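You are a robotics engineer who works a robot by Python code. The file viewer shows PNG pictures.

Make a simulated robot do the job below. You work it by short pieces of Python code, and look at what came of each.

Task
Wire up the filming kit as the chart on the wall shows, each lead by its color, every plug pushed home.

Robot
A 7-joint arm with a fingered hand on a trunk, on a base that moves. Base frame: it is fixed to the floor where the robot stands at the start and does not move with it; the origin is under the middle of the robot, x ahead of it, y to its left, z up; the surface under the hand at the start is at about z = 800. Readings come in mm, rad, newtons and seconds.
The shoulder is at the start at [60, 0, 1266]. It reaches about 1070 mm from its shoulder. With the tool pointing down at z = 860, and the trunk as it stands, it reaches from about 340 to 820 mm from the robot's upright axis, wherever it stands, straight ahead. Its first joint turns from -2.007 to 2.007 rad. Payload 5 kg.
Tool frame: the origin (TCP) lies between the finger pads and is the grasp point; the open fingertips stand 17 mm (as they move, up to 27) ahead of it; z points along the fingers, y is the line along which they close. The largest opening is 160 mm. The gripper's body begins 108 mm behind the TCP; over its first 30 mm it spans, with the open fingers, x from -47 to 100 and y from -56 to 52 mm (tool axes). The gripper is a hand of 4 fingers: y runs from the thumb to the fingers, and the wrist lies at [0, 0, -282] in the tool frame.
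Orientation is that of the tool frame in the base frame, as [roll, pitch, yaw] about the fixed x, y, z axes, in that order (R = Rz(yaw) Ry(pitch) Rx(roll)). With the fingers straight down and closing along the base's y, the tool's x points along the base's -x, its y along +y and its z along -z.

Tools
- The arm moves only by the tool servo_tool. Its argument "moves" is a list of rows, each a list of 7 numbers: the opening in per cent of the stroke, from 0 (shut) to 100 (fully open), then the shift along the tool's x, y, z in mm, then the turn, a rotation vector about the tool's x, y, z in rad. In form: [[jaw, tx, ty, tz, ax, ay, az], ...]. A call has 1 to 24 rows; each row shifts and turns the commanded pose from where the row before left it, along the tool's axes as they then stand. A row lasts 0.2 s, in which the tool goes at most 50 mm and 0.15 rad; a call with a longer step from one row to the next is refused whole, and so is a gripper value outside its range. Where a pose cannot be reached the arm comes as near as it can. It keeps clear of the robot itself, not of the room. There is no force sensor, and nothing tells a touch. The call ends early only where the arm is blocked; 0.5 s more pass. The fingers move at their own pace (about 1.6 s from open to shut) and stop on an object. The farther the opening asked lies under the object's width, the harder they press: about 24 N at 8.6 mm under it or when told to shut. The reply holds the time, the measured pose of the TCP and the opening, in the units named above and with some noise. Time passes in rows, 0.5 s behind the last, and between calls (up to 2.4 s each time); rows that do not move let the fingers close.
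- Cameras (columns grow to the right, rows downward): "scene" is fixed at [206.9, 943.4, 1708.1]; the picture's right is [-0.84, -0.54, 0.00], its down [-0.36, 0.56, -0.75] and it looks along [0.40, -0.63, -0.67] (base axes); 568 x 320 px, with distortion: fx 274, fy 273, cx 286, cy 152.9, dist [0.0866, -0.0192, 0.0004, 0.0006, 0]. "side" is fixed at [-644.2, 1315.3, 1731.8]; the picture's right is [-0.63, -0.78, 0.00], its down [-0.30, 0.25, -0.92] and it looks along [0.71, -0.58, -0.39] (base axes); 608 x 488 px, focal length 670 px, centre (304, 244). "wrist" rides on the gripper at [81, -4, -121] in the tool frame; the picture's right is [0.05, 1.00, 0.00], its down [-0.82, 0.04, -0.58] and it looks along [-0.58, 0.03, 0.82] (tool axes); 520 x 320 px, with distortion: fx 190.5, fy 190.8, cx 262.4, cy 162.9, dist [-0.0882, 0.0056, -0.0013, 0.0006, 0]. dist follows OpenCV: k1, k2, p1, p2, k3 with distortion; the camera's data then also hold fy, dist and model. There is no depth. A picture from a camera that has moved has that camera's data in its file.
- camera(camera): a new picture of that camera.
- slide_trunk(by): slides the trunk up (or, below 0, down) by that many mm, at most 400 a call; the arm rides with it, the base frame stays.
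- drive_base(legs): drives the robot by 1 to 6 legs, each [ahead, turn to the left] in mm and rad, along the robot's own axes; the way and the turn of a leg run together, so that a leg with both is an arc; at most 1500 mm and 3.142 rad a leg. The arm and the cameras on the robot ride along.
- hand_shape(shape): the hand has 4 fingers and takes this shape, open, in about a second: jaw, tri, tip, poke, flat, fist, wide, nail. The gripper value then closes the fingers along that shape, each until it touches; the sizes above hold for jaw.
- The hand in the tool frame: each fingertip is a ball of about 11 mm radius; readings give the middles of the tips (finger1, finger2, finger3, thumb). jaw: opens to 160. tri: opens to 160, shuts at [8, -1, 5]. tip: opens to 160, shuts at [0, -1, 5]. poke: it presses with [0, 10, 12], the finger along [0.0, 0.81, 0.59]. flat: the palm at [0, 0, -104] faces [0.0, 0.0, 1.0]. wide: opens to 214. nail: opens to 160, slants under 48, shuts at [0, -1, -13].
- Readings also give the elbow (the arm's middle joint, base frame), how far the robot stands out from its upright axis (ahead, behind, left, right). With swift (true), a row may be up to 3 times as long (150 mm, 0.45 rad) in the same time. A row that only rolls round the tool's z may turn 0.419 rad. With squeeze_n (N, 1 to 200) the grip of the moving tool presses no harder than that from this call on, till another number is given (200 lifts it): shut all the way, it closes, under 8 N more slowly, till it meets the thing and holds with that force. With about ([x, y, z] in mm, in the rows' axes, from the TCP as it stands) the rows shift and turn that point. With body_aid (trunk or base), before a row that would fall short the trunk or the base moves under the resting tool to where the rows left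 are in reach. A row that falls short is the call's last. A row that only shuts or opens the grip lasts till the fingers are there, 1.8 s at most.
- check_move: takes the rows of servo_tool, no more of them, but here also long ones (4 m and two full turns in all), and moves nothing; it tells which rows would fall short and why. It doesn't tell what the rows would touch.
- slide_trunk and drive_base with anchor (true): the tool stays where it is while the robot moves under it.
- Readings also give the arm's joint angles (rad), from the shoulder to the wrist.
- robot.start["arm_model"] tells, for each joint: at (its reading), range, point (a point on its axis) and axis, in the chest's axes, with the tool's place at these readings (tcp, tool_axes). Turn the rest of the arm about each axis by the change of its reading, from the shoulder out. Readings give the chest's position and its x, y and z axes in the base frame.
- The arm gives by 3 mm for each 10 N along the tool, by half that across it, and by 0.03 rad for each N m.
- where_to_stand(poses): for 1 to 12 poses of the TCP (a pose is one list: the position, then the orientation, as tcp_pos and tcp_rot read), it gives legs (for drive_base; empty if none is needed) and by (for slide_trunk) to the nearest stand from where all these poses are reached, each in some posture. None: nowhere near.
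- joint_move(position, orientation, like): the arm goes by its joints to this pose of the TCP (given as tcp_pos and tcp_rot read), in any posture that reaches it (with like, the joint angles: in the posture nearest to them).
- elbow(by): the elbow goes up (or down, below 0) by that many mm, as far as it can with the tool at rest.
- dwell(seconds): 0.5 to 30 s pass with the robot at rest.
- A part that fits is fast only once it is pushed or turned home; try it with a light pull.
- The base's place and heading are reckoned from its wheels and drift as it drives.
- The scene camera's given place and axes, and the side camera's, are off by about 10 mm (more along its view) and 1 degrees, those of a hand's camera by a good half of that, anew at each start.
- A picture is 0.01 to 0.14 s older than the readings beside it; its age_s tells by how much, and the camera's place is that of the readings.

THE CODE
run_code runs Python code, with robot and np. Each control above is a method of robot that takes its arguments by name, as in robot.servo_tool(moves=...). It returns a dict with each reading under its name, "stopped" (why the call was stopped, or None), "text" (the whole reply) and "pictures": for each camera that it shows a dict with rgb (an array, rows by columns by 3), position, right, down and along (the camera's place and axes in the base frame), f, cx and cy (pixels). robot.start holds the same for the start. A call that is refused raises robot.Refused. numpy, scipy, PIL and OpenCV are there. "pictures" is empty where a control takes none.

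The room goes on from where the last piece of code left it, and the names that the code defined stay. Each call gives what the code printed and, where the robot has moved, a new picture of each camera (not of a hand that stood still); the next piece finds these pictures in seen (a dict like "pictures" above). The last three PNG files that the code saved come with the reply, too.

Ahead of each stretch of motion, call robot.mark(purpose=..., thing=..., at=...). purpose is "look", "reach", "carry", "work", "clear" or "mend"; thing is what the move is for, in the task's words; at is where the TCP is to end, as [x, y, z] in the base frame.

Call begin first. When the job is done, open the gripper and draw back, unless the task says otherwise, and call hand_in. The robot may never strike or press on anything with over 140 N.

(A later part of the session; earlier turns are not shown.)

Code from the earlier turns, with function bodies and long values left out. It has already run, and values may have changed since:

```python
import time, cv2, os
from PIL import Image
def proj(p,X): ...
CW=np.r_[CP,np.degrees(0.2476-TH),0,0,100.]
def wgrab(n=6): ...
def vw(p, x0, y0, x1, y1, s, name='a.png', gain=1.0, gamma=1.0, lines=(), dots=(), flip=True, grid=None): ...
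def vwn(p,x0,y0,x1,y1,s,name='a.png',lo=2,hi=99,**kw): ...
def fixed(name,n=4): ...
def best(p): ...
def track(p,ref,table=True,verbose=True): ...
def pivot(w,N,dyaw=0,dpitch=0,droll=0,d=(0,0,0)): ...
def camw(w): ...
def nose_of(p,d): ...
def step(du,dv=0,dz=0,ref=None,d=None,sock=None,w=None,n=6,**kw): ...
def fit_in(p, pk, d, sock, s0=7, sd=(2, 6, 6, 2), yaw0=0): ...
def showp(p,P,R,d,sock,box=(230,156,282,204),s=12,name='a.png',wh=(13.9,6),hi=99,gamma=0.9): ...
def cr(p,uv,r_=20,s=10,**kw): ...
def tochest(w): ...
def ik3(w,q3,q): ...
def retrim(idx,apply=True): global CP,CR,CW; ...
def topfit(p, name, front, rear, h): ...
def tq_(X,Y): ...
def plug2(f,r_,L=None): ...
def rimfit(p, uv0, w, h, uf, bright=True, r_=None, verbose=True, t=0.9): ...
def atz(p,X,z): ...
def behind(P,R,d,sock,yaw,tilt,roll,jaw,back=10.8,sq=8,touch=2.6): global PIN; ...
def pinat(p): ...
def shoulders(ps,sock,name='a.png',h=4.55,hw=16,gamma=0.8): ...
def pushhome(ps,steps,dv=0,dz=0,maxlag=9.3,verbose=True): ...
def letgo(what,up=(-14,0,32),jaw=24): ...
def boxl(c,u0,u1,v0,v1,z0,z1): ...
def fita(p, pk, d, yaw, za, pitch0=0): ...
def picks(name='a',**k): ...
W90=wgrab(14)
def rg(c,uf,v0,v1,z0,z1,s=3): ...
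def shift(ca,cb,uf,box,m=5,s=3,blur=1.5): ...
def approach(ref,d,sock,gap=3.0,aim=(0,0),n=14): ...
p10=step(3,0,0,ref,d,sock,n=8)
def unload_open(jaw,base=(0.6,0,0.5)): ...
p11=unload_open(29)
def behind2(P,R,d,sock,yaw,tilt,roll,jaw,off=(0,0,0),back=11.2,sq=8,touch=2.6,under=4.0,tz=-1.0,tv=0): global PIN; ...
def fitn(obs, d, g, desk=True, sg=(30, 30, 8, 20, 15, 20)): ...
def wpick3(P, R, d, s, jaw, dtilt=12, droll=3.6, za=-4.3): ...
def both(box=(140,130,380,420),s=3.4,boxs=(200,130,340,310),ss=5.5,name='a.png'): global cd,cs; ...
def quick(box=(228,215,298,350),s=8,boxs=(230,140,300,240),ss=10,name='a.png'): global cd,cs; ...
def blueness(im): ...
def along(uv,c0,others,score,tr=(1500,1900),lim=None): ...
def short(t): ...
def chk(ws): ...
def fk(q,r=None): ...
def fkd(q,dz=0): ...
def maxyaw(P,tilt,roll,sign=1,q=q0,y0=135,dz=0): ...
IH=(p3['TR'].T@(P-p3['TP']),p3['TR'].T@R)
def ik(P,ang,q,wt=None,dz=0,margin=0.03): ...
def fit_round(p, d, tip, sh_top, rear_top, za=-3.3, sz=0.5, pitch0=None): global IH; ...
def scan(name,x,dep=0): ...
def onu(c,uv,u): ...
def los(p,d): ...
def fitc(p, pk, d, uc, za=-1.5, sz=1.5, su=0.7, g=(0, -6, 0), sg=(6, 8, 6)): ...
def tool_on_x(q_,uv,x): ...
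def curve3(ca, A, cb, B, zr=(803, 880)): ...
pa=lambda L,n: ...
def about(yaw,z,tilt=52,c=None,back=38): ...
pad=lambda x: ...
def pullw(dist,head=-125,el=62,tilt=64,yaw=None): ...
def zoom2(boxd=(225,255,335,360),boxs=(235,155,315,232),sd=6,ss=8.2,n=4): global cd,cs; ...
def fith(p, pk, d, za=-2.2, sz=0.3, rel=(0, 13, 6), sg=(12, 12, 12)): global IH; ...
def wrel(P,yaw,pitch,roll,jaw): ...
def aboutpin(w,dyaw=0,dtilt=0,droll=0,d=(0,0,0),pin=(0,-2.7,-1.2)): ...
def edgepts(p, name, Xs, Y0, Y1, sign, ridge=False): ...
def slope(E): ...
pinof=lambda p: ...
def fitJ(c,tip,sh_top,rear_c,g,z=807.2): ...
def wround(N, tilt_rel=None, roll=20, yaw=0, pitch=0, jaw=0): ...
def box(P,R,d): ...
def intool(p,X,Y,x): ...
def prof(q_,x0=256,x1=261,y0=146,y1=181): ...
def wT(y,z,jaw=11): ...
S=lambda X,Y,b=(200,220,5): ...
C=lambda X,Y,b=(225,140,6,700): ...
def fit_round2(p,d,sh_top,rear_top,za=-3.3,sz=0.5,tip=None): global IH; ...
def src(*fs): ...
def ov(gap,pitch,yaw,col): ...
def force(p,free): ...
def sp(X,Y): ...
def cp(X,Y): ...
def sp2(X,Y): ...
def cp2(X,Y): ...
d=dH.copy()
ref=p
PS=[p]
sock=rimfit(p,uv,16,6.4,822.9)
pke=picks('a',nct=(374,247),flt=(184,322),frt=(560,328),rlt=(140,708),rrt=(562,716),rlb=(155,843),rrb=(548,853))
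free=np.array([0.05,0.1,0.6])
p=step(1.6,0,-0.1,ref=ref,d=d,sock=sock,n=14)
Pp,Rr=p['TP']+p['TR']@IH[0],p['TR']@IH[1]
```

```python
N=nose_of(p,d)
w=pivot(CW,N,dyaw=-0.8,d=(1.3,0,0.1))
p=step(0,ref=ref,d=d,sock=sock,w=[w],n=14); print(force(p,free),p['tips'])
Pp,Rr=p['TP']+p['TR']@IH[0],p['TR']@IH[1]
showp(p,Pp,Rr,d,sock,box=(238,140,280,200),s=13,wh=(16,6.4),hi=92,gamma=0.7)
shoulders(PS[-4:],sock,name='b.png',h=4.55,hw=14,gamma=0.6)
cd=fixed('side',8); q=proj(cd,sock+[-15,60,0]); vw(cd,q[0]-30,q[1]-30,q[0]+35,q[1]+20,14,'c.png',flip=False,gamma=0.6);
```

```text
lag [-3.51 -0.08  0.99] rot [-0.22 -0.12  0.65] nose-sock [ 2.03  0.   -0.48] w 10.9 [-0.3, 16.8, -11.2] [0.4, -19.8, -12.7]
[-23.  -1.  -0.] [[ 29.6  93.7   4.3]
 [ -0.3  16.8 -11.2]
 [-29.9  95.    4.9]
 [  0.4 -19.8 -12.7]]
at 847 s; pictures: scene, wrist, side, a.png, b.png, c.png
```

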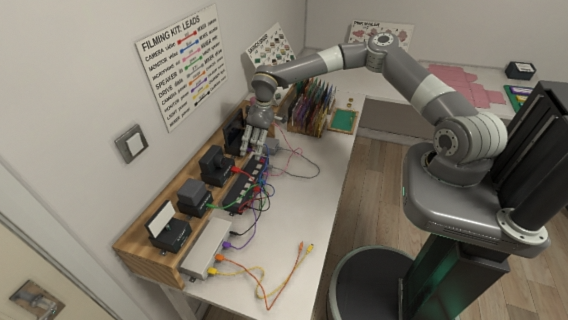

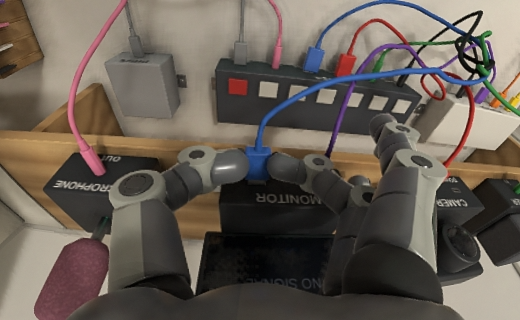

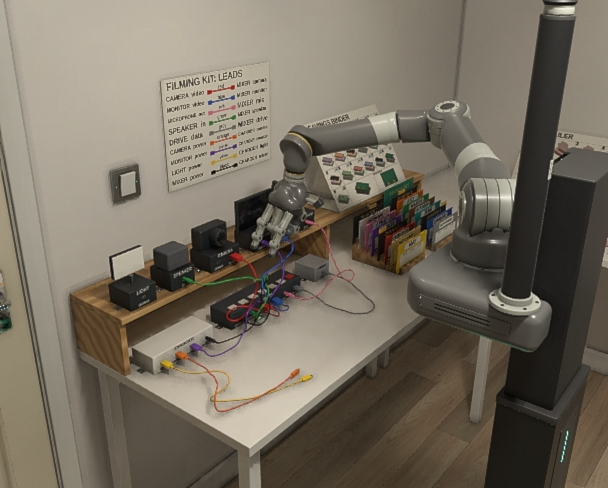

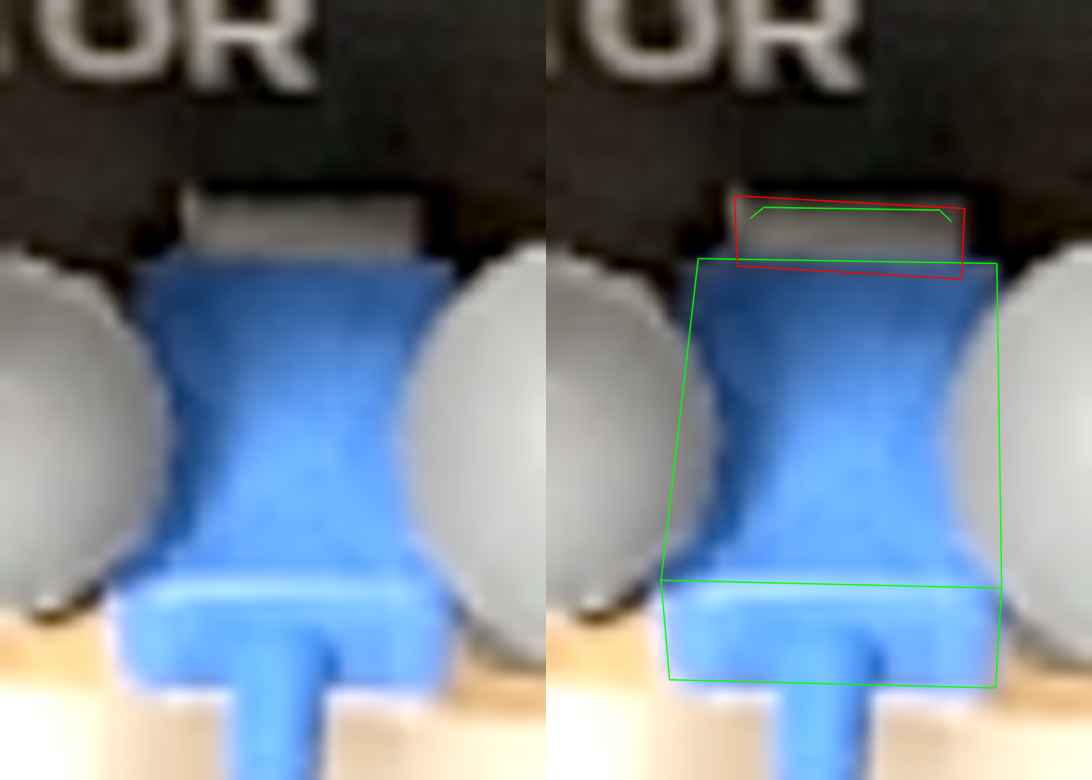

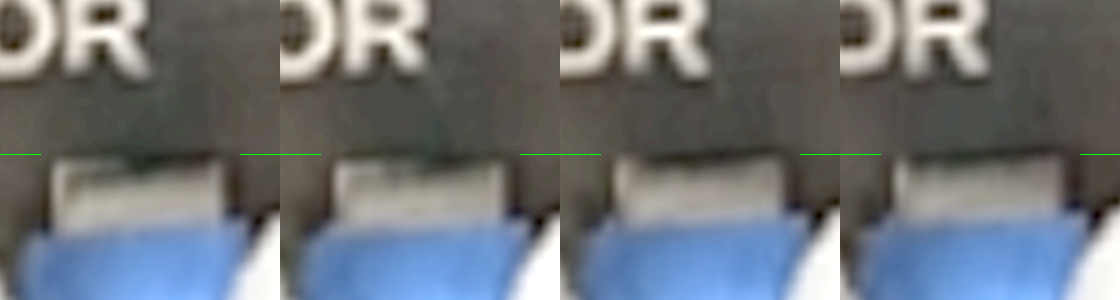

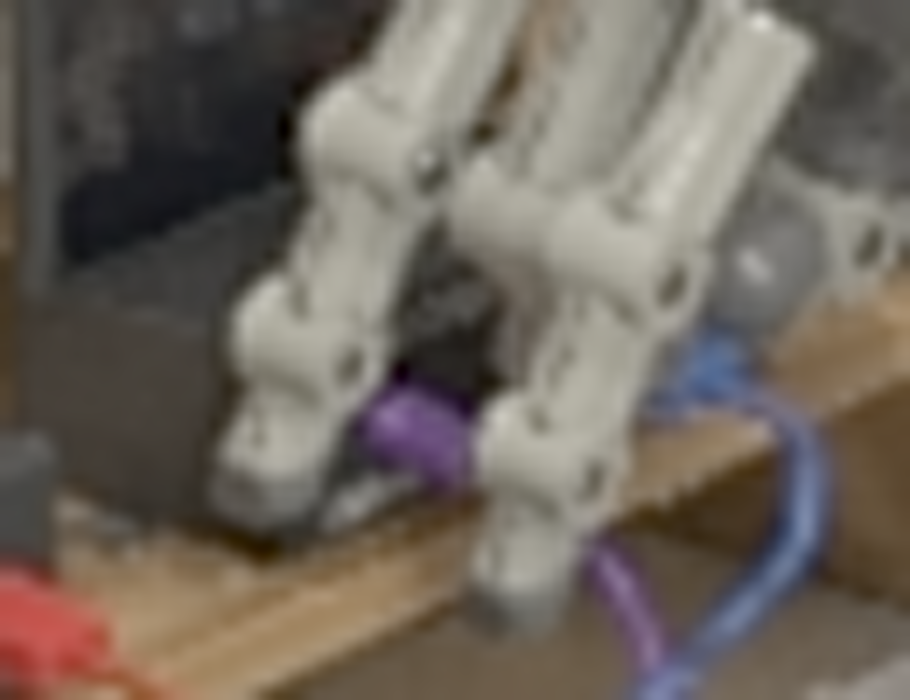

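```python
N=nose_of(p,d)
w1=pivot(CW,N,dyaw=1.0,droll=0.6,d=(0.3,0,0.1)); w2=pivot(CW,N,dyaw=1.8,droll=1.2,d=(0.7,0,0.1))
p=step(0,ref=ref,d=d,sock=sock,w=[w1,w2],n=14); print(force(p,free),p['tips'])
Pp,Rr=p['TP']+p['TR']@IH[0],p['TR']@IH[1]
showp(p,Pp,Rr,d,sock,box=(238,140,280,200),s=13,wh=(16,6.4),hi=92,gamma=0.7)
shoulders(PS[-4:],sock,name='b.png',h=4.55,hw=14,gamma=0.6)
```

```text
lag [-2.35  0.05 -0.14] rot [-0.25 -0.31  0.61] nose-sock [ 3.88  0.24 -1.42] w 11.0 [-0.3, 16.8, -11.2] [0.4, -19.8, -12.7]
[-16.  -0.  -4.] [[ 29.6  93.7   4.3]
 [ -0.3  16.8 -11.2]
 [-29.9  95.    4.9]
 [  0.4 -19.8 -12.7]]
at 848 s; pictures: scene, wrist, side, a.png, b.png
```

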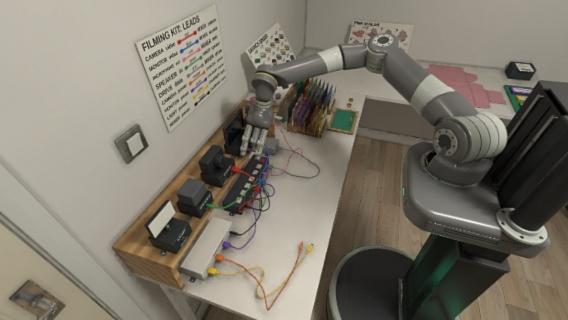

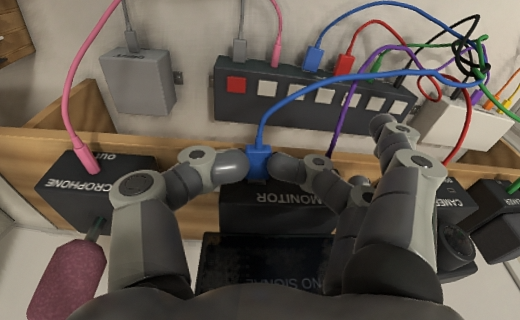

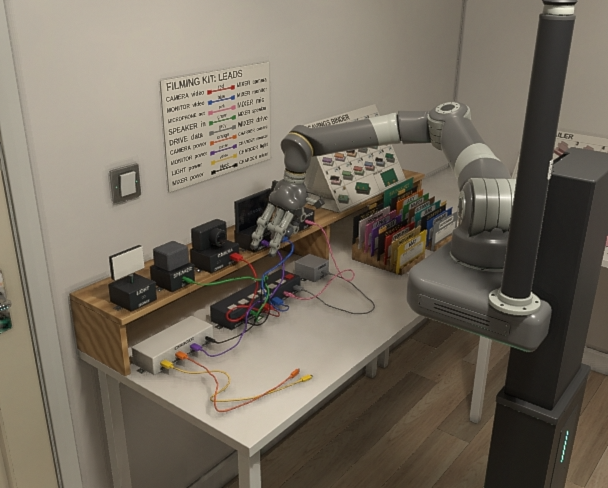

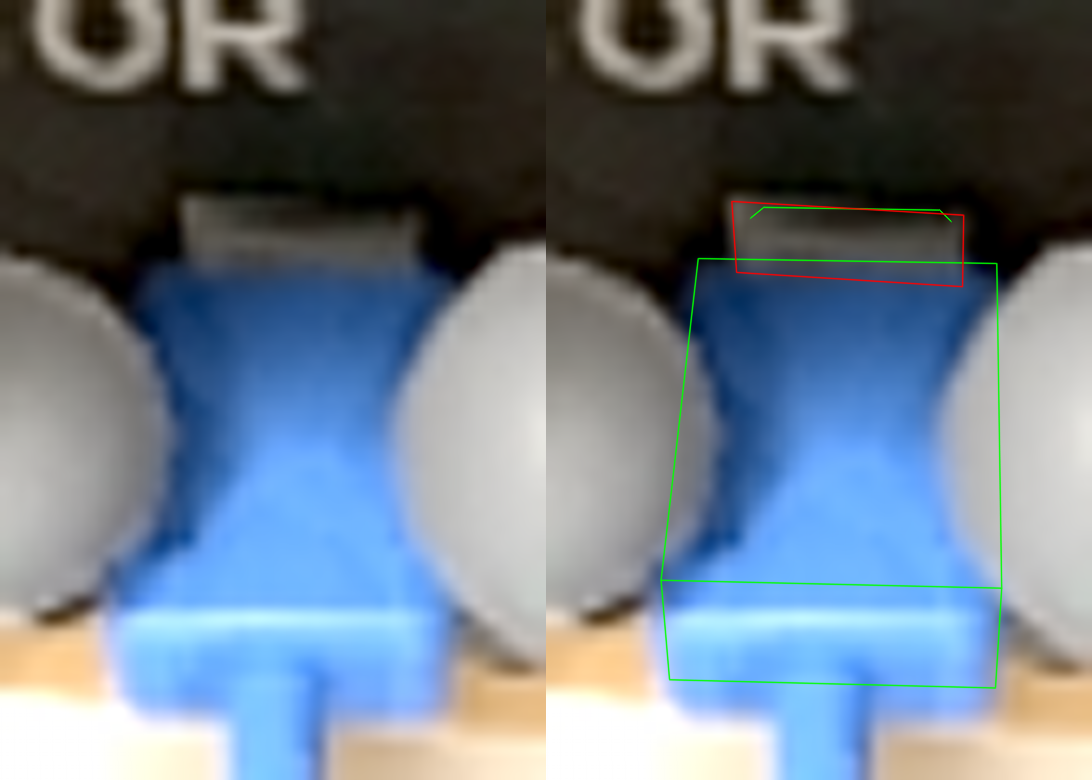

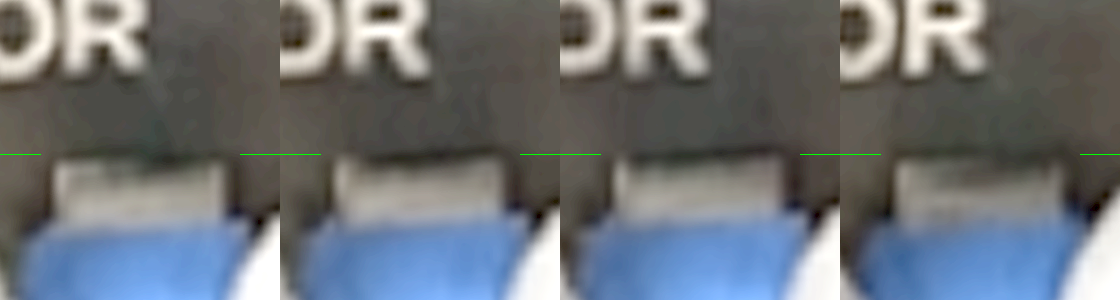

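```python
p=wgrab(24); track(p,ref); PS.append(p); c=best(p)
vwn(p,238,138,280,192,18,'a.png',gamma=0.6,hi=92);
q=dict(p); vwn(p,242,170,276,192,28,'b.png',gamma=0.8,lo=0,hi=85);
q_=PS[-3]; vwn(q_,242,170,276,192,28,'c.png',gamma=0.8,lo=0,hi=85);
```

```text
track [-2.35  0.05 -0.14] [-0.25 -0.31  0.61] sd [0.06 0.06 0.05] n 42 9 res 0.09
at 848 s; pictures: a.png, b.png, c.png
```

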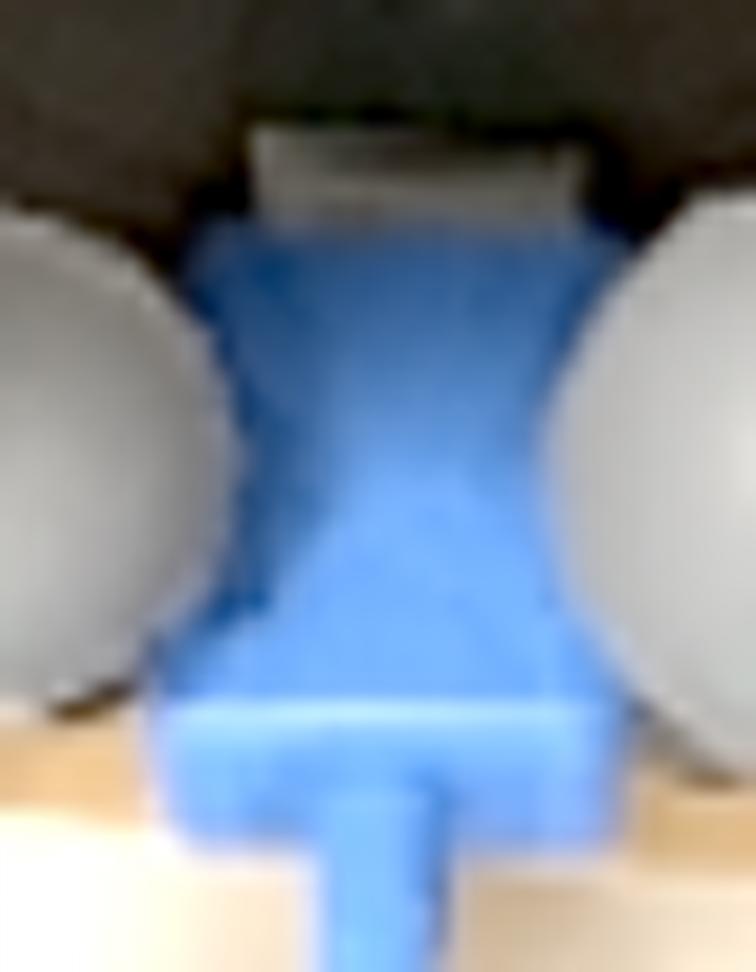

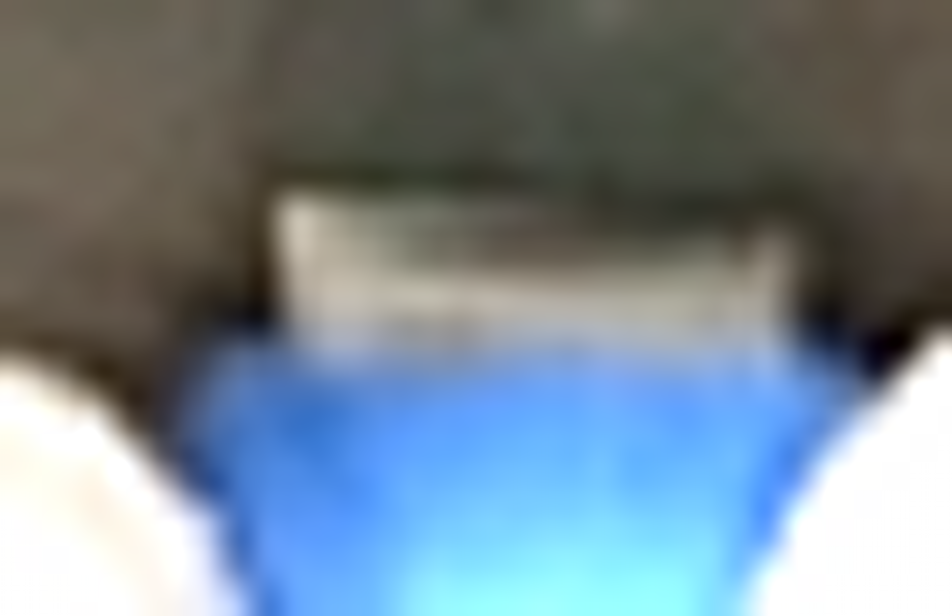

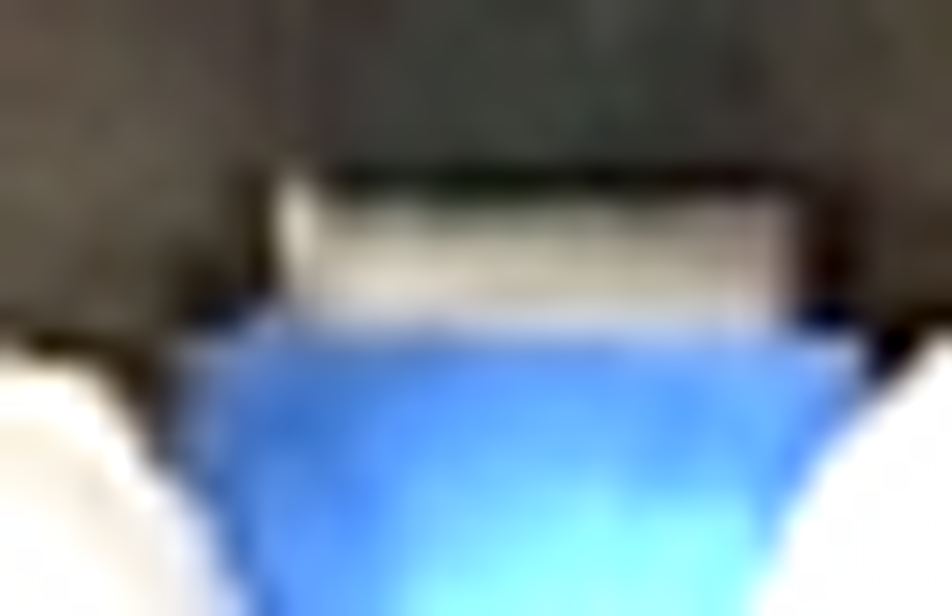

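```python
pkf=picks('a',flt=(195,220),frt=(632,228),rlt=(145,698),rrt=(632,704),rlb=(165,850),rrb=(620,858))
IH0=IH
Pi,Ri=fit_in(p,pkf,d,sock,s0=7,sd=(3,6,8,3),yaw0=3)
y=fith(p,pkf,d,za=-1.5,sz=0.4,rel=(0,6,3)); print(nose_of(p,d)-sock); IH1=IH
y=fith(p,pkf,d,za=0,sz=0.4,rel=(0,6,3)); print(nose_of(p,d)-sock)
# earlier
pk_=dict(pke); pk_.pop('nct')
for q_ in PS[1:6]:
    print(force(q_,free)); fit_in(q_,pk_,d,sock,s0=7,sd=(3,6,8,3),yaw0=3)
showp(p,Pi,Ri,d,sock,box=(238,138,280,195),s=13,wh=(16,6.4),hi=92,gamma=0.7)
```

```text
gap 8.2 yaw 5.0 pitch 2.3 roll 0.3 [-0.08  0.4   0.25] cost 13.0 rear [786.1  80.3 984.7]
shoulder [-19.79  -1.65   0.15] nose [-29.04  -1.62   1.12] hand ang [-0.2  6.   3.1] cost 13.7 fat 0.39 [-0.8 -1.4  0.9 -0.7 -0.1 -1.5  0.2 -2.1  0.7  2.8 -0.9  2.5]
[1.633 0.044 0.35 ]
shoulder [-20.85  -1.65   1.42] nose [-30.11  -1.61   2.27] hand ang [-0.2  5.2  3.1] cost 17.9 fat 0.63 [-0.7 -1.6  0.8 -1.  -0.1 -1.8  0.2 -2.3  0.6  3.3 -0.8  2.9]
[ 2.869  0.211 -0.606]
[-0. -0. -0.]
gap 13.3 yaw 3.6 pitch -1.8 roll -0.3 [-0.09 -0.03 -0.17] cost 5.6 rear [781.   80.9 987. ]
[-7. -0.  1.]
gap 9.7 yaw 3.6 pitch -1.7 roll -0.3 [-0.13  0.09 -0.06] cost 4.4 rear [784.5  81.  987. ]
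[-11.  -1.   1.]
gap 9.8 yaw 4.0 pitch -1.7 roll -0.1 [-0.22  0.03 -0.19] cost 4.1 rear [784.5  80.7 986.9]
[-18.  -1.   1.]
gap 9.1 yaw 4.1 pitch -1.7 roll -0.2 [-0.2   0.05 -0.18] cost 3.9 rear [785.2  80.7 986.9]
[-23.  -1.  -0.]
gap 8.8 yaw 3.4 pitch -1.8 roll -0.2 [-0.16  0.04 -0.21] cost 3.6 rear [785.4  81.2 987. ]
at 848 s; pictures: a.png
```

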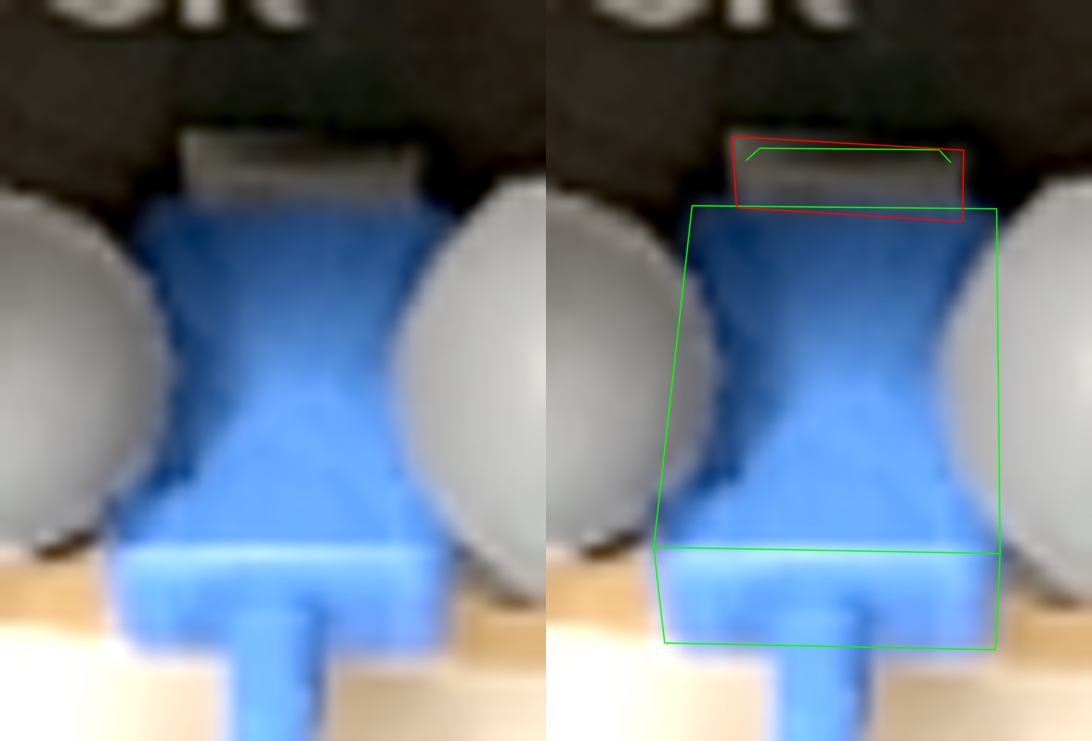

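```python
IH=IH1
p=step(0.9,0,0.1,ref=ref,d=d,sock=sock,n=20); print(force(p,free),p['tips'])
Pp,Rr=p['TP']+p['TR']@IH[0],p['TR']@IH[1]
showp(p,Pp,Rr,d,sock,box=(238,138,280,195),s=13,wh=(16,6.4),hi=92,gamma=0.7)
shoulders(PS[-4:],sock,name='b.png',h=4.55,hw=14,gamma=0.6)
```

```text
lag [-2.9   0.23 -0.45] rot [-0.36 -0.22  0.36] nose-sock [1.99 0.11 0.09] w 11.0 [-0.3, 16.8, -11.2] [-0.3, -19.5, -12.6]
[-20.   1.  -5.] [[ 29.6  93.7   4.3]
 [ -0.3  16.8 -11.2]
 [-29.9  95.    4.9]
 [ -0.3 -19.5 -12.6]]
at 848 s; pictures: scene, wrist, side, a.png, b.png
```

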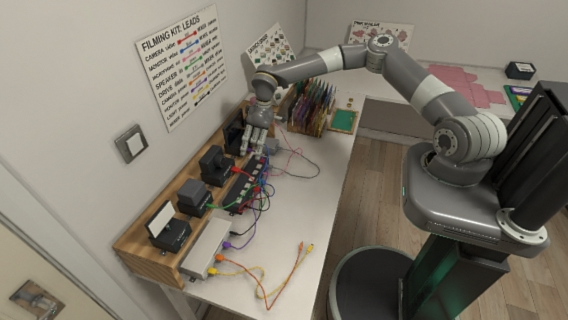

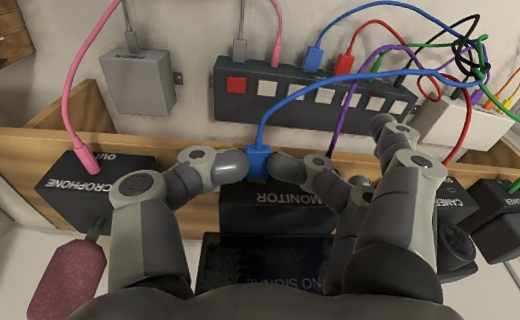

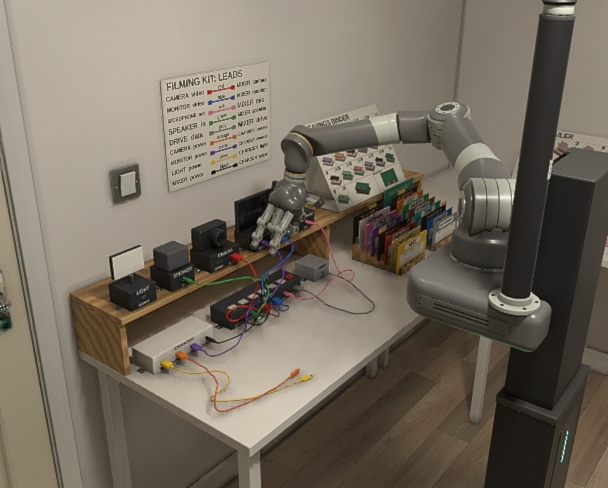

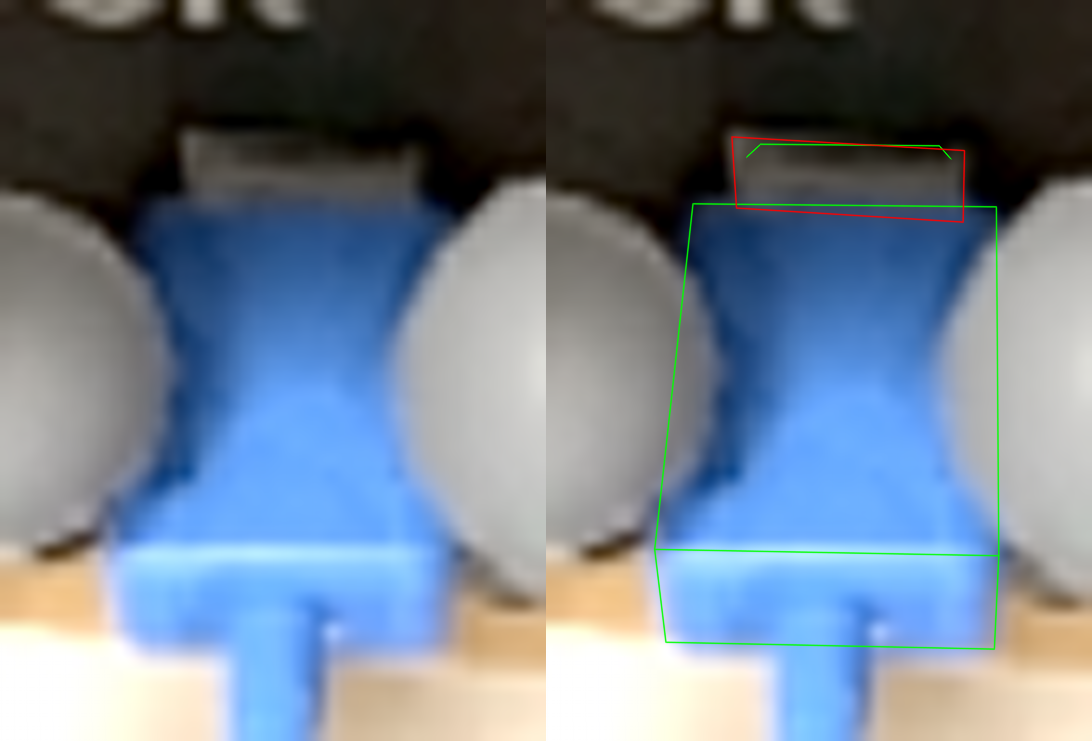

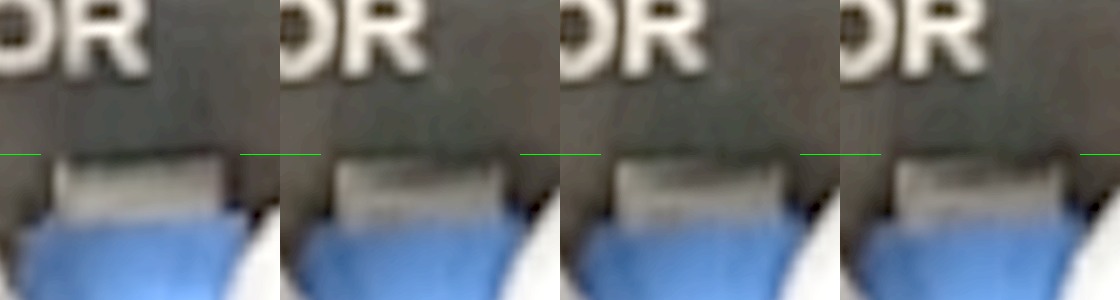

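```python
seenp={}
def scan(k,v):
    if isinstance(v,dict) and 'CW' in v and 'img' in v:
        w=v['CW']
        if w[0]>725: seenp.setdefault(id(v),(k,w.round(1),None if 'TP' not in v else (v['TP']-v['CP']).round(1)))
for k,v in list(globals().items()):
    scan(k,v)
    if isinstance(v,(list,tuple)) and k not in('PS',):
        for i,x in enumerate(v[:40]): scan(f'{k}[{i}]',x)
for x in sorted(seenp.values(),key=lambda t:t[1][1]): print(*x)
for q_ in PS: print(q_['CW'].round(2),q_['TP'].round(2),(q_['tcp']).round(1))
```

```text
22.6   4.6  24.5  11.1   0. ] [ 0.3 -0.1  1.1]
c33 [760.1  58.2 822.6   4.6  24.5  11.1   0. ] [ 0.4 -0.5  0.7]
W34 [760.1  58.2 825.1   4.6  24.5  11.1   0. ] [ 0.4 -0.1  0.2]
W35 [760.1  58.2 826.4   4.6  24.5  11.1   0. ] [0.4 0.5 1.4]
W36 [765.1  58.2 826.4   4.6  24.5  11.1   0. ] [-1.6  0.1  2. ]
c36 [765.1  58.2 826.4   4.6  24.5  11.1   0. ] [-1.3  0.4  0.7]
W23 [758.7  58.7 824.5   3.7  24.1   7.5   2.5] [0.9 0.7 1. ]
c23 [758.7  58.7 824.5   3.7  24.1   7.5   2.5] [0.9 0.7 1. ]
W21 [729.2  58.8 825.9   3.7  24.1   7.5   2.5] [ 0.1 -1.  -0.3]
c21 [729.2  58.8 825.9   3.7  24.1   7.5   2.5] [ 0.1 -1.  -0.3]
W27 [730.   58.9 825.8  12.   27.    7.    0. ] [ 0.1 -0.2 -0.1]
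c27 [730.   58.9 825.8  12.   27.    7.    0. ] [ 0.1 -0.2 -0.1]
W22 [751.2  59.4 825.    3.7  24.1   7.5   2.5] [-0.  -0.4 -0.1]
c22 [751.2  59.4 825.    3.7  24.1   7.5   2.5] [-0.  -0.4 -0.1]
W31 [735.7  59.4 825.    3.   25.    5.5   0. ] [-0.7  0.6  0.1]
c31 [735.7  59.4 825.    3.   25.    5.5   0. ] [-0.7  0.6  0.1]
W18 [727.3  60.6 825.4   0.   24.    5.5   0. ] [0.7 0.3 0.1]
W19 [727.3  60.6 825.4   0.   24.    5.5   2.5] [ 0.7  0.5 -0.1]
W20 [727.3  60.6 825.4   0.   24.    5.5   2.5] [ 0.7  0.5 -0.1]
W20b [727.3  60.6 825.4   0.   24.    5.5   2.5] [ 0.5 -0.3 -0.1]
c20 [727.3  60.6 825.4   0.   24.    5.5   2.5] [ 0.7  0.5 -0.1]
W29 [749.5  60.6 804.    6.   25.    5.5  12.5] [-0.4 -0.5 -0.3]
W30 [749.5  60.6 804.    6.   25.    5.5   0. ] [-1.  1.  0.]
c30 [749.5  60.6 804.    6.   25.    5.5   0. ] [-1.  1.  0.]
W24 [731.7  62.  806.5   0.   27.    7.5  14.4] [0.5 0.1 0.7]
c24 [731.7  62.  806.5   0.   27.    7.5  14.4] [0.5 0.1 0.7]
q [798.3  83.  982.8   4.2   9.    3.6   0. ] [-2.3  0.1 -0.1]
p [799.2  83.  982.9   4.2   9.    3.6   0. ] [-2.9  0.2 -0.4]
c [798.3  83.  982.8   4.2   9.    3.6   0. ] [-2.3  0.1 -0.1]
ref [778.   83.1 981.4   4.7   8.6   2.    0. ] [0.2 0.2 0.8]
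q_ [797.6  83.8 982.7   2.4   8.9   2.4   0. ] [-3.5 -0.1  1. ]
pl [763.8 110.  821.3   0.8   6.   27.    0. ] [-4.  -1.5 -0.7]
W87 [728.3 198.5 822.3   7.4  14.8  12.    0. ] [ 0.1  0.6 -0.3]
c87 [728.3 198.5 822.3   7.4  14.8  12.    0. ] [ 0.1  0.6 -0.3]
W67 [754.1 249.6 825.8  -0.    9.1  25.   12.5] [-0.1  1.8 -0.2]
W65 [727.4 250.8 825.9  -0.2   9.   25.    0. ] [-0.6  0.3 -0.1]
W66 [736.8 251.7 825.8  -0.    9.1  25.    0. ] [ 0.5  1.7 -0.2]
p12 [781.  262.3 980.9   0.5  11.    4.    0. ] [-2.4  0.9  0.1]
p13 [781.  263.3 982.3   0.5  11.    4.   16.2] [0.1 0.5 1.8]
p11 [799.9 264.  982.6   0.2  11.9   3.6  18.1] [-0.2  1.5  0.9]
W90 [777.9 264.5 983.4   0.2  11.9   3.6   0. ] [ 1.  -0.7 -0.2]
c90 [777.9 264.5 983.4   0.2  11.9   3.6   0. ] [ 1.  -0.7 -0.2]
p10 [806.  264.9 982.4   0.2  11.9   3.6   0. ] [-5.4 -0.9  0.7]
W51 [758.1 297.4 825.   -2.7   9.   22.9   0. ] [0.5 1.1 0.9]
c51 [758.1 297.4 825.   -2.7   9.   22.9   0. ] [0.5 1.1 0.9]
W52 [756.1 297.4 825.   -2.7   9.   22.9   0. ] [2.5 1.1 0.9]
c52 [756.1 297.4 825.   -2.7   9.   22.9   0. ] [2.5 1.1 0.9]
W49 [758.6 297.5 825.3  -1.   13.3  23.    0. ] [ 0.3  1.2 -0.9]
c49 [758.6 297.5 825.3  -1.   13.3  23.    0. ] [ 0.3  1.2 -0.9]
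W50 [761.6 297.5 827.   -2.7   9.   22.9   0. ] [-2.9  1.1 -0.7]
c50 [761.6 297.5 827.   -2.7   9.   22.9   0. ] [-2.9  1.1 -0.7]
W50b [761.6 297.5 827.   -2.7   9.   22.9   0. ] [-2.9  1.1 -0.7]
W48 [763.2 298.  824.5  -1.   13.3  23.    0. ] [-4.2  0.9 -0.9]
c48 [763.2 298.  824.5  -1.   13.3  23.    0. ] [-4.2  0.9 -0.9]
W48b [763.2 298.  824.5  -1.   13.3  23.    0. ] [-4.2  0.9 -0.9]
W47 [753.7 298.3 824.1  -1.   13.3  23.    0. ] [-0.   0.4  0.2]
c47 [753.7 298.3 824.1  -1.   13.3  23.    0. ] [-0.   0.4  0.2]
W45 [747.7 298.4 825.8  -1.   13.3  23.    0. ] [-0.2 -0.3 -0.5]
W46 [754.7 298.8 825.8  -1.   13.3  23.    0. ] [-0.3  0.   0.8]
c46 [754.7 298.8 825.8  -1.   13.3  23.    0. ] [-0.3  0.   0.8]
W46b [754.7 298.8 825.8  -1.   13.3  23.    0. ] [-0.3  0.   0.8]
W62 [742.1 299.1 817.6   7.   12.   14.   12.5] [0.2 1.  0.3]
W61 [736.9 299.8 817.2   7.   12.   14.    0. ] [-1.4  0.7  0.3]
W44 [735.9 300.6 825.5  -1.9  13.   23.    0. ] [0.  0.4 0.1]
W59 [731.1 301.3 831.2   7.   12.   14.   12.5] [-0.7  0.5  0.6]
W60 [735.4 301.3 814.2   7.   12.   14.    0. ] [0.2 0.2 0. ]
W58 [765.5 420.7 824.7  -2.   10.1  24.    0. ] [-4.2  1.8 -0.8]
o_[0] [740.4 420.9 815.7   7.   12.   14.    0. ] [-2.4 -0.2 -1.3]
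o_[1] [743.4 420.9 815.7   7.   12.   14.    0. ] [-3.3  0.  -1.5]
o_[2] [746.4 420.9 815.7   7.   12.   14.    0. ] [-5.8 -0.6 -2.2]
W57 [748.  421.  825.1  -2.   10.1  24.    0. ] [0.4 1.5 0.3]
W56 [738.  422.6 824.3  -1.4  11.   24.    0. ] [-0.1  1.1 -0.2]
ref0 [778.1 439.1 982.4   0.9  16.3  19.    0. ] [ 0.5 -0.   1.1]
ps[4] [789.8 439.9 977.7   3.   11.   22.    0. ] [-5.6  0.8  1.4]
ps[5] [792.3 439.9 977.1   3.   11.   22.    0. ] [-6.1  1.7  0.6]
ps[0] [781.3 440.3 980.4   3.   11.   22.    0. ] [-1.7  0.3 -0.5]
ps[1] [784.8 440.3 980.9   3.   11.   22.    0. ] [-4.   0.1  0.6]
ps[2] [788.3 440.3 980.9   3.   11.   22.    0. ] [-6.3  0.1  1.1]
ps[3] [791.3 440.3 980.9   3.   11.   22.    0. ] [-7.6  0.5  0.7]
ps[6] [793.1 442.1 976.1   3.   11.   22.    0. ] [-5.5  0.8  0.5]
ps[7] [795.6 442.8 975.9   3.   11.   22.    0. ] [-5.1  0.4  0.4]
ps[8] [797.6 442.8 975.9   3.   11.   22.    0. ] [-6.1  0.9  0.4]
p2 [799.6 443.4 975.9   3.   11.   22.    0. ] [-7.2  0.3  0.1]
p3 [801.3 443.4 975.5   3.   11.   22.    0. ] [-8.7  0.5  0.7]
ps[9] [799.6 443.4 975.9   3.   11.   22.    0. ] [-7.2  0.3  0.1]
ps[10] [801.3 443.4 975.5   3.   11.   22.    0. ] [-8.7  0.5  0.7]
W78 [737.3 463.1 822.6  10.7  11.7   5.    0. ] [0.  0.3 0.4]
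c78 [737.3 463.1 822.6  10.7  11.7   5.    0. ] [0.  0.3 0.4]
p14 [733.1 468.  818.4   6.   10.    3.    0. ] [ 0.6 -1.  -0. ]
W79 [727.7 468.6 856.2   6.   10.    3.   13.8] [ 0.1 -0.4  0.7]
c79 [727.7 468.6 856.2   6.   10.    3.   13.8] [ 0.1 -0.4  0.7]
p15 [736.6 468.8 818.4   6.   10.    3.    0. ] [-2.7 -1.6 -0.7]
p16 [739.8 468.8 821.    6.   10.    3.    0. ] [-5.6 -1.9 -1.8]
c9 [730.7 469.4 843.9   7.   19.    5.5   7.5] [ 0.9 -0.9  1.3]
p9 [730.7 469.4 843.9   7.   19.    5.5   7.5] [ 0.9 -0.9  1.3]
p6b [751.2 469.5 821.5  10.7  11.7   5.    0. ] [-0.3 -3.8  0.8]
p18 [738.7 469.5 821.5   6.   10.    3.    0. ] [-4.7 -0.9 -1.7]
p19 [741.5 469.5 821.5   6.   10.    3.    0. ] [-6.4 -2.2 -2. ]
p6 [737.5 469.7 822.3   5.   19.    5.5   0. ] [-2.1 -0.4  1.3]
p8 [732.  469.7 840.6   5.   19.    5.5   7.5] [0.3 0.5 1.7]
p17 [735.5 470.8 822.4   6.   10.    3.    0. ] [-1.9 -1.4 -1. ]
p20 [744.7 471.9 822.7   6.   10.    3.    0. ] [-5.9 -2.2 -1.5]
p21 [751.7 471.9 822.7   6.   10.    3.    0. ] [-8.3 -3.2 -0.7]
p1 [742.  517.7 827.   -0.5   7.    3.2   0. ] [-1.   0.4  0.2]
p5 [754.9 517.7 825.8  -0.5   7.    3.2  13.8] [ 0.4 -0.2  0.6]
o[0] [747.6 517.9 825.5  -0.5   7.    3.2   0. ] [-1.   0.5  0.4]
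o[1] [750.6 517.9 825.5  -0.5   7.    3.2   0. ] [-2.4  0.2 -0.6]
o[2] [753.6 517.9 825.5  -0.5   7.    3.2   0. ] [-3.6  0.5  0.6]
o[3] [756.1 517.9 825.5  -0.5   7.    3.2   0. ] [-2.3  0.1  0.7]
rf [744.9 565.1 827.8  -0.4  21.3   2.    0. ] [ 0.3 -0.5  1. ]
p4 [748.5 565.2 827.1  -0.4  21.3   2.    0. ] [-1.3 -1.6  0.4]
[778.01  83.08 981.42   4.71   8.57   2.03   0.  ] [778.16  83.27 982.26] [778.3  83.5 983.1]
[789.42  83.29 983.36   3.24   8.92   2.44   0.  ] [789.43  83.38 983.9 ] [789.6  82.5 985.2]
[793.42  83.39 983.46   3.24   8.92   2.44   0.  ] [792.33  83.46 984.59] [792.6  82.4 985.2]
[794.72  83.39 982.66   3.24   8.92   2.44   0.  ] [793.01  83.25 983.76] [793.   82.6 984.2]
[796.32  83.39 982.56   3.24   8.92   2.44   0.  ] [793.66  83.27 983.82] [793.7  82.5 984.6]
[797.62  83.78 982.66   2.44   8.92   2.44   0.  ] [794.11  83.7  983.65] [793.8  82.9 984.6]
[798.33  82.97 982.76   4.25   8.97   3.64   0.  ] [795.98  83.02 982.62] [796.4  82.  982.4]
[798.33  82.97 982.76   4.25   8.97   3.64   0.  ] [795.98  83.02 982.62] [796.4  82.  982.4]
[799.23  82.97 982.86   4.25   8.97   3.64   0.  ] [796.32  83.2  982.41] [796.4  82.  982.4]
at 848 s; pictures: none, as the robot has not moved
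```

```python
out=[]
for q_ in (W90,p10,p11,PS[1],PS[2],PS[5],PS[-1]):
    out.append(vwn(q_,240,140,280,196,5,None,gamma=0.7,hi=90)); print(q_['tips'][[1,3]].ravel() if 'tips' in q_ else None)
o1=np.hstack(out[:3]+[np.zeros_like(out[0])]); o2=np.hstack(out[3:])
Image.fromarray(cv2.resize(np.vstack([o1,o2]),None,fx=1.8,fy=1.8,interpolation=cv2.INTER_CUBIC)).save('a.png')
```

```text
[ -0.2  16.3 -11.4   0.8 -21.7 -13.6]
[ -0.3  16.4 -11.1   0.2 -21.3 -12.9]
[ -0.6  24.1 -10.1  -0.2 -28.3 -14.1]
[ -0.3  16.8 -11.2   0.4 -19.8 -12.7]
[ -0.3  16.8 -11.2   0.4 -19.8 -12.7]
[ -0.3  16.8 -11.2   0.4 -19.8 -12.7]
[ -0.3  16.8 -11.2  -0.3 -19.5 -12.6]
at 848 s; pictures: a.png
```

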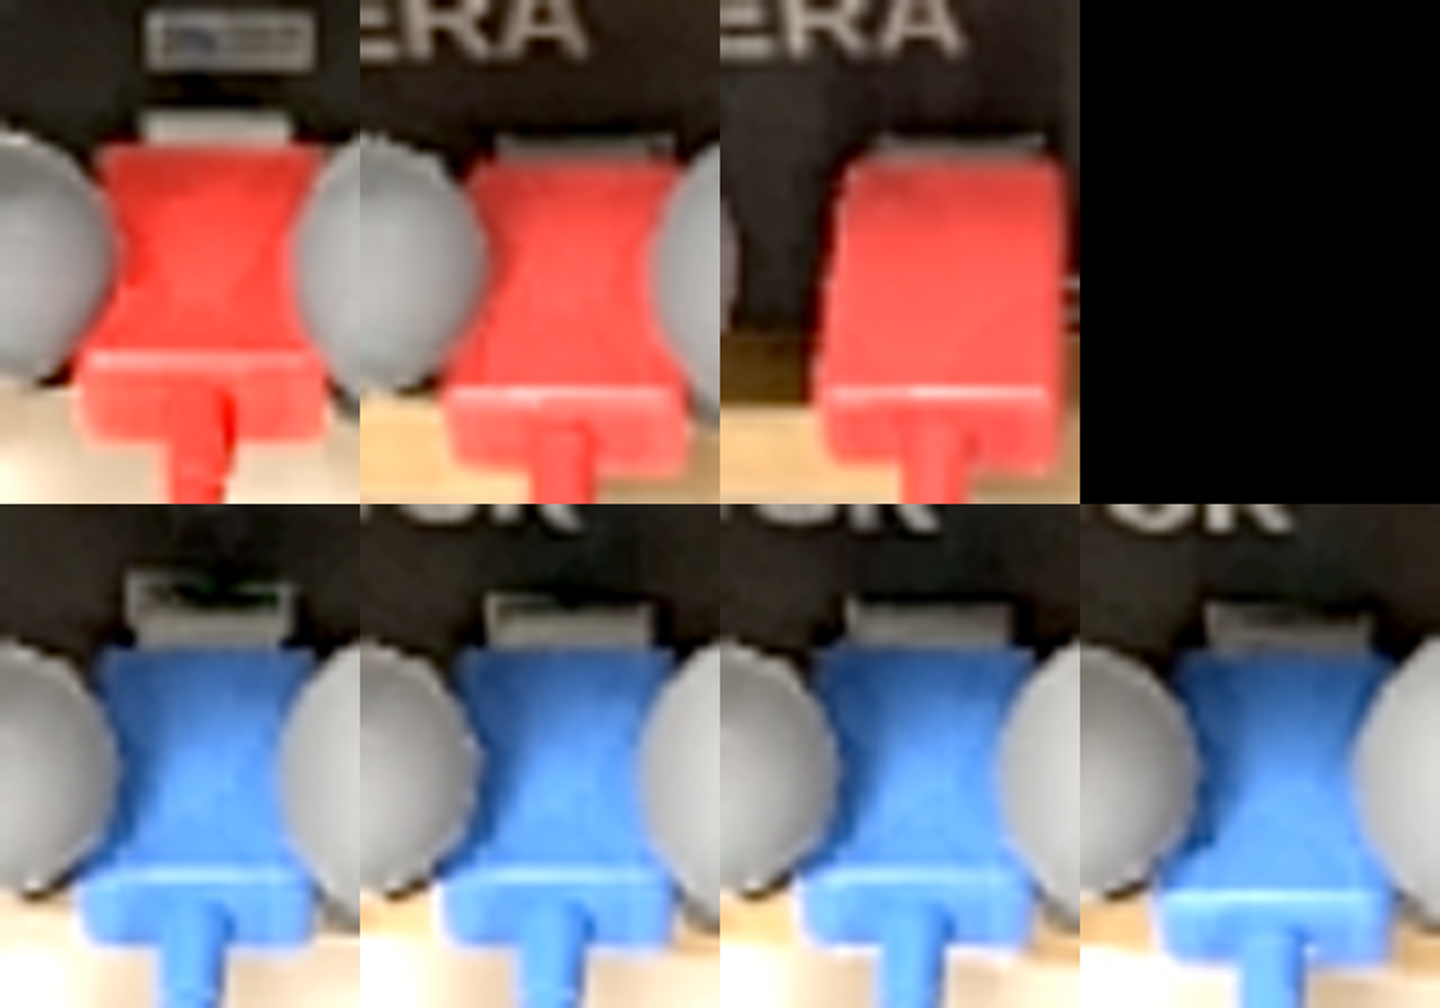

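```python
N=sock+[1,0,0]-(p['TP']-p['CP'])
w1=pivot(CW,N,dyaw=-0.8,dpitch=-1.5,d=(0.0,0,0)); w2=pivot(CW,N,dyaw=-1.6,dpitch=-3.0,d=(0.3,0,0))
print(w2-CW)
p=step(0,ref=ref,d=d,sock=sock,w=[w1,w2],n=20,squeeze=22); print(force(p,free),p['tips'],p['TP'])
Pp,Rr=p['TP']+p['TR']@IH[0],p['TR']@IH[1]
showp(p,Pp,Rr,d,sock,box=(238,138,280,195),s=13,wh=(16,6.4),hi=92,gamma=0.7)
shoulders(PS[-4:],sock,name='b.png',h=4.55,hw=14,gamma=0.6)
```

```text
[ 0.164  0.783  1.465 -1.796 -2.999  0.217  0.   ]
lag [-3.19 -0.21 -0.32] rot [-0.29 -0.38  1.68] nose-sock [2.   0.3  0.25] w 10.5 [-0.3, 16.8, -11.2] [0.0, -20.1, -12.6]
[-22.  -2.  -4.] [[ 29.6  93.7   4.3]
 [ -0.3  16.8 -11.2]
 [-30.6  95.3   4.3]
 [  0.  -20.1 -12.6]] [796.195  83.547 984.004]
at 849 s; pictures: scene, wrist, side, a.png, b.png
```

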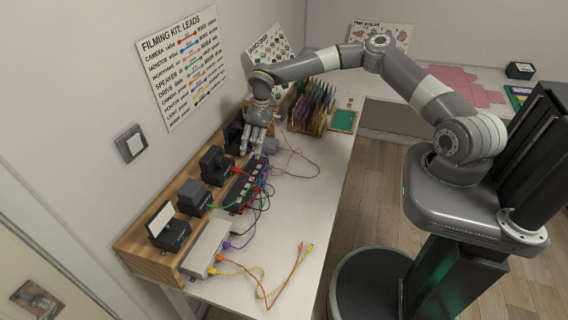

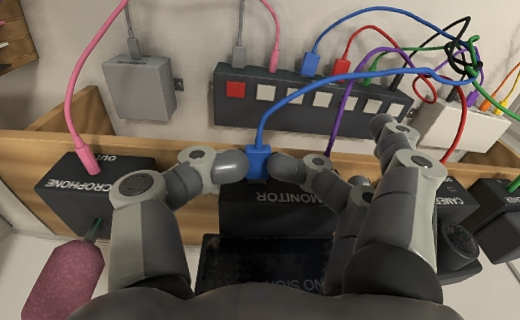

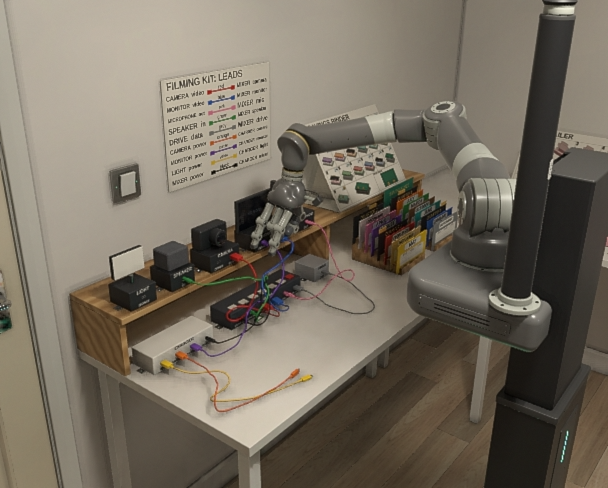

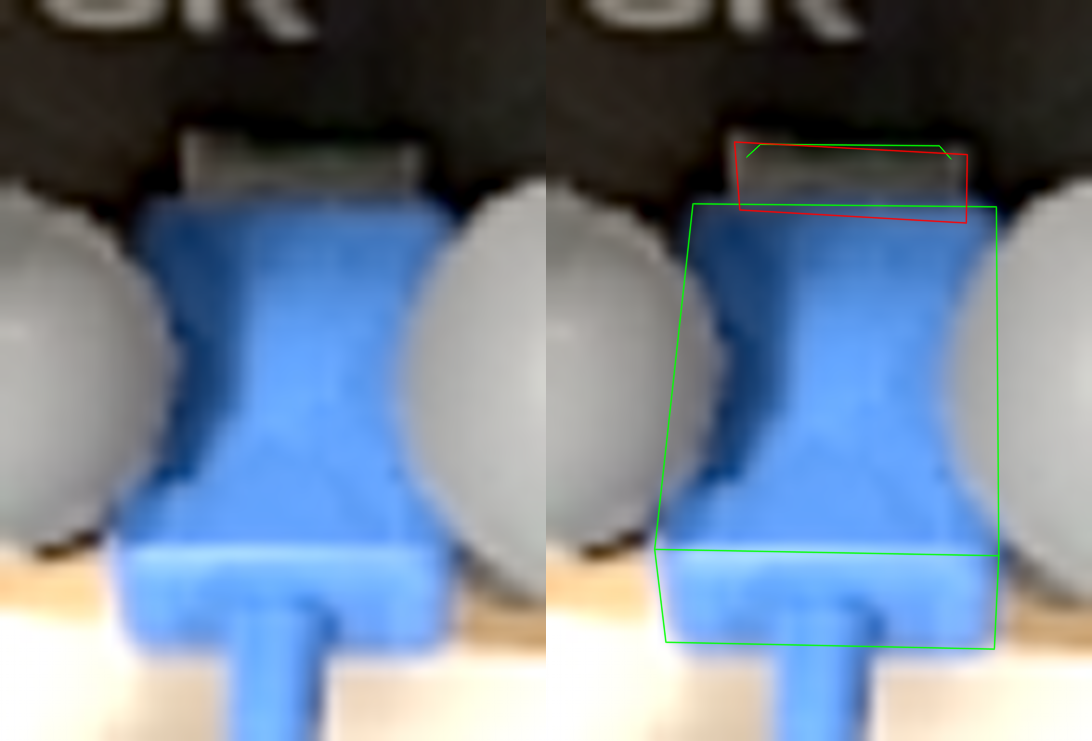

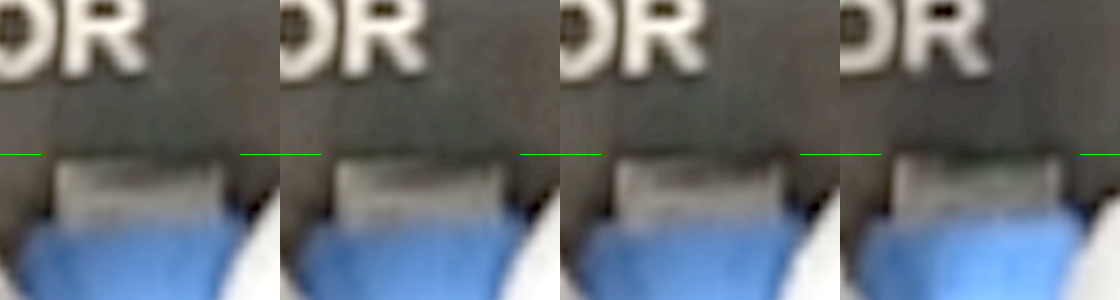

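```python
N=sock+[1,0,0]-(p['TP']-p['CP'])
w1=pivot(CW,N,dyaw=2.5,dpitch=0.6,d=(-0.2,0,0)); w2=pivot(CW,N,dyaw=4.8,dpitch=1.2,d=(0.0,0,0))
print(w2-CW,w2)
p=step(0,ref=ref,d=d,sock=sock,w=[w1,w2],n=20); print(force(p,free),p['tips'],p['TP'])
Pp,Rr=p['TP']+p['TR']@IH[0],p['TR']@IH[1]
showp(p,Pp,Rr,d,sock,box=(238,138,280,195),s=13,wh=(16,6.4),hi=92,gamma=0.7)
shoulders(PS[-4:],sock,name='b.png',h=4.55,hw=14,gamma=0.6)
```

```text
[ 0.146 -2.342 -0.587  4.88   1.202 -0.052  0.   ] [799.535  81.411 983.738   7.331   7.175   3.801   0.   ]
lag [-1.08  0.1   1.05] rot [-0.26 -0.03  0.05] nose-sock [ 4.16 -0.13  1.46] w 10.5 [-0.3, 16.8, -11.2] [-0.1, -19.1, -13.0]
[-7.  0.  1.] [[ 29.6  93.7   4.3]
 [ -0.3  16.8 -11.2]
 [-30.6  95.3   4.3]
 [ -0.1 -19.1 -13. ]] [798.459  81.508 984.792]
at 850 s; pictures: scene, wrist, side, a.png, b.png
```

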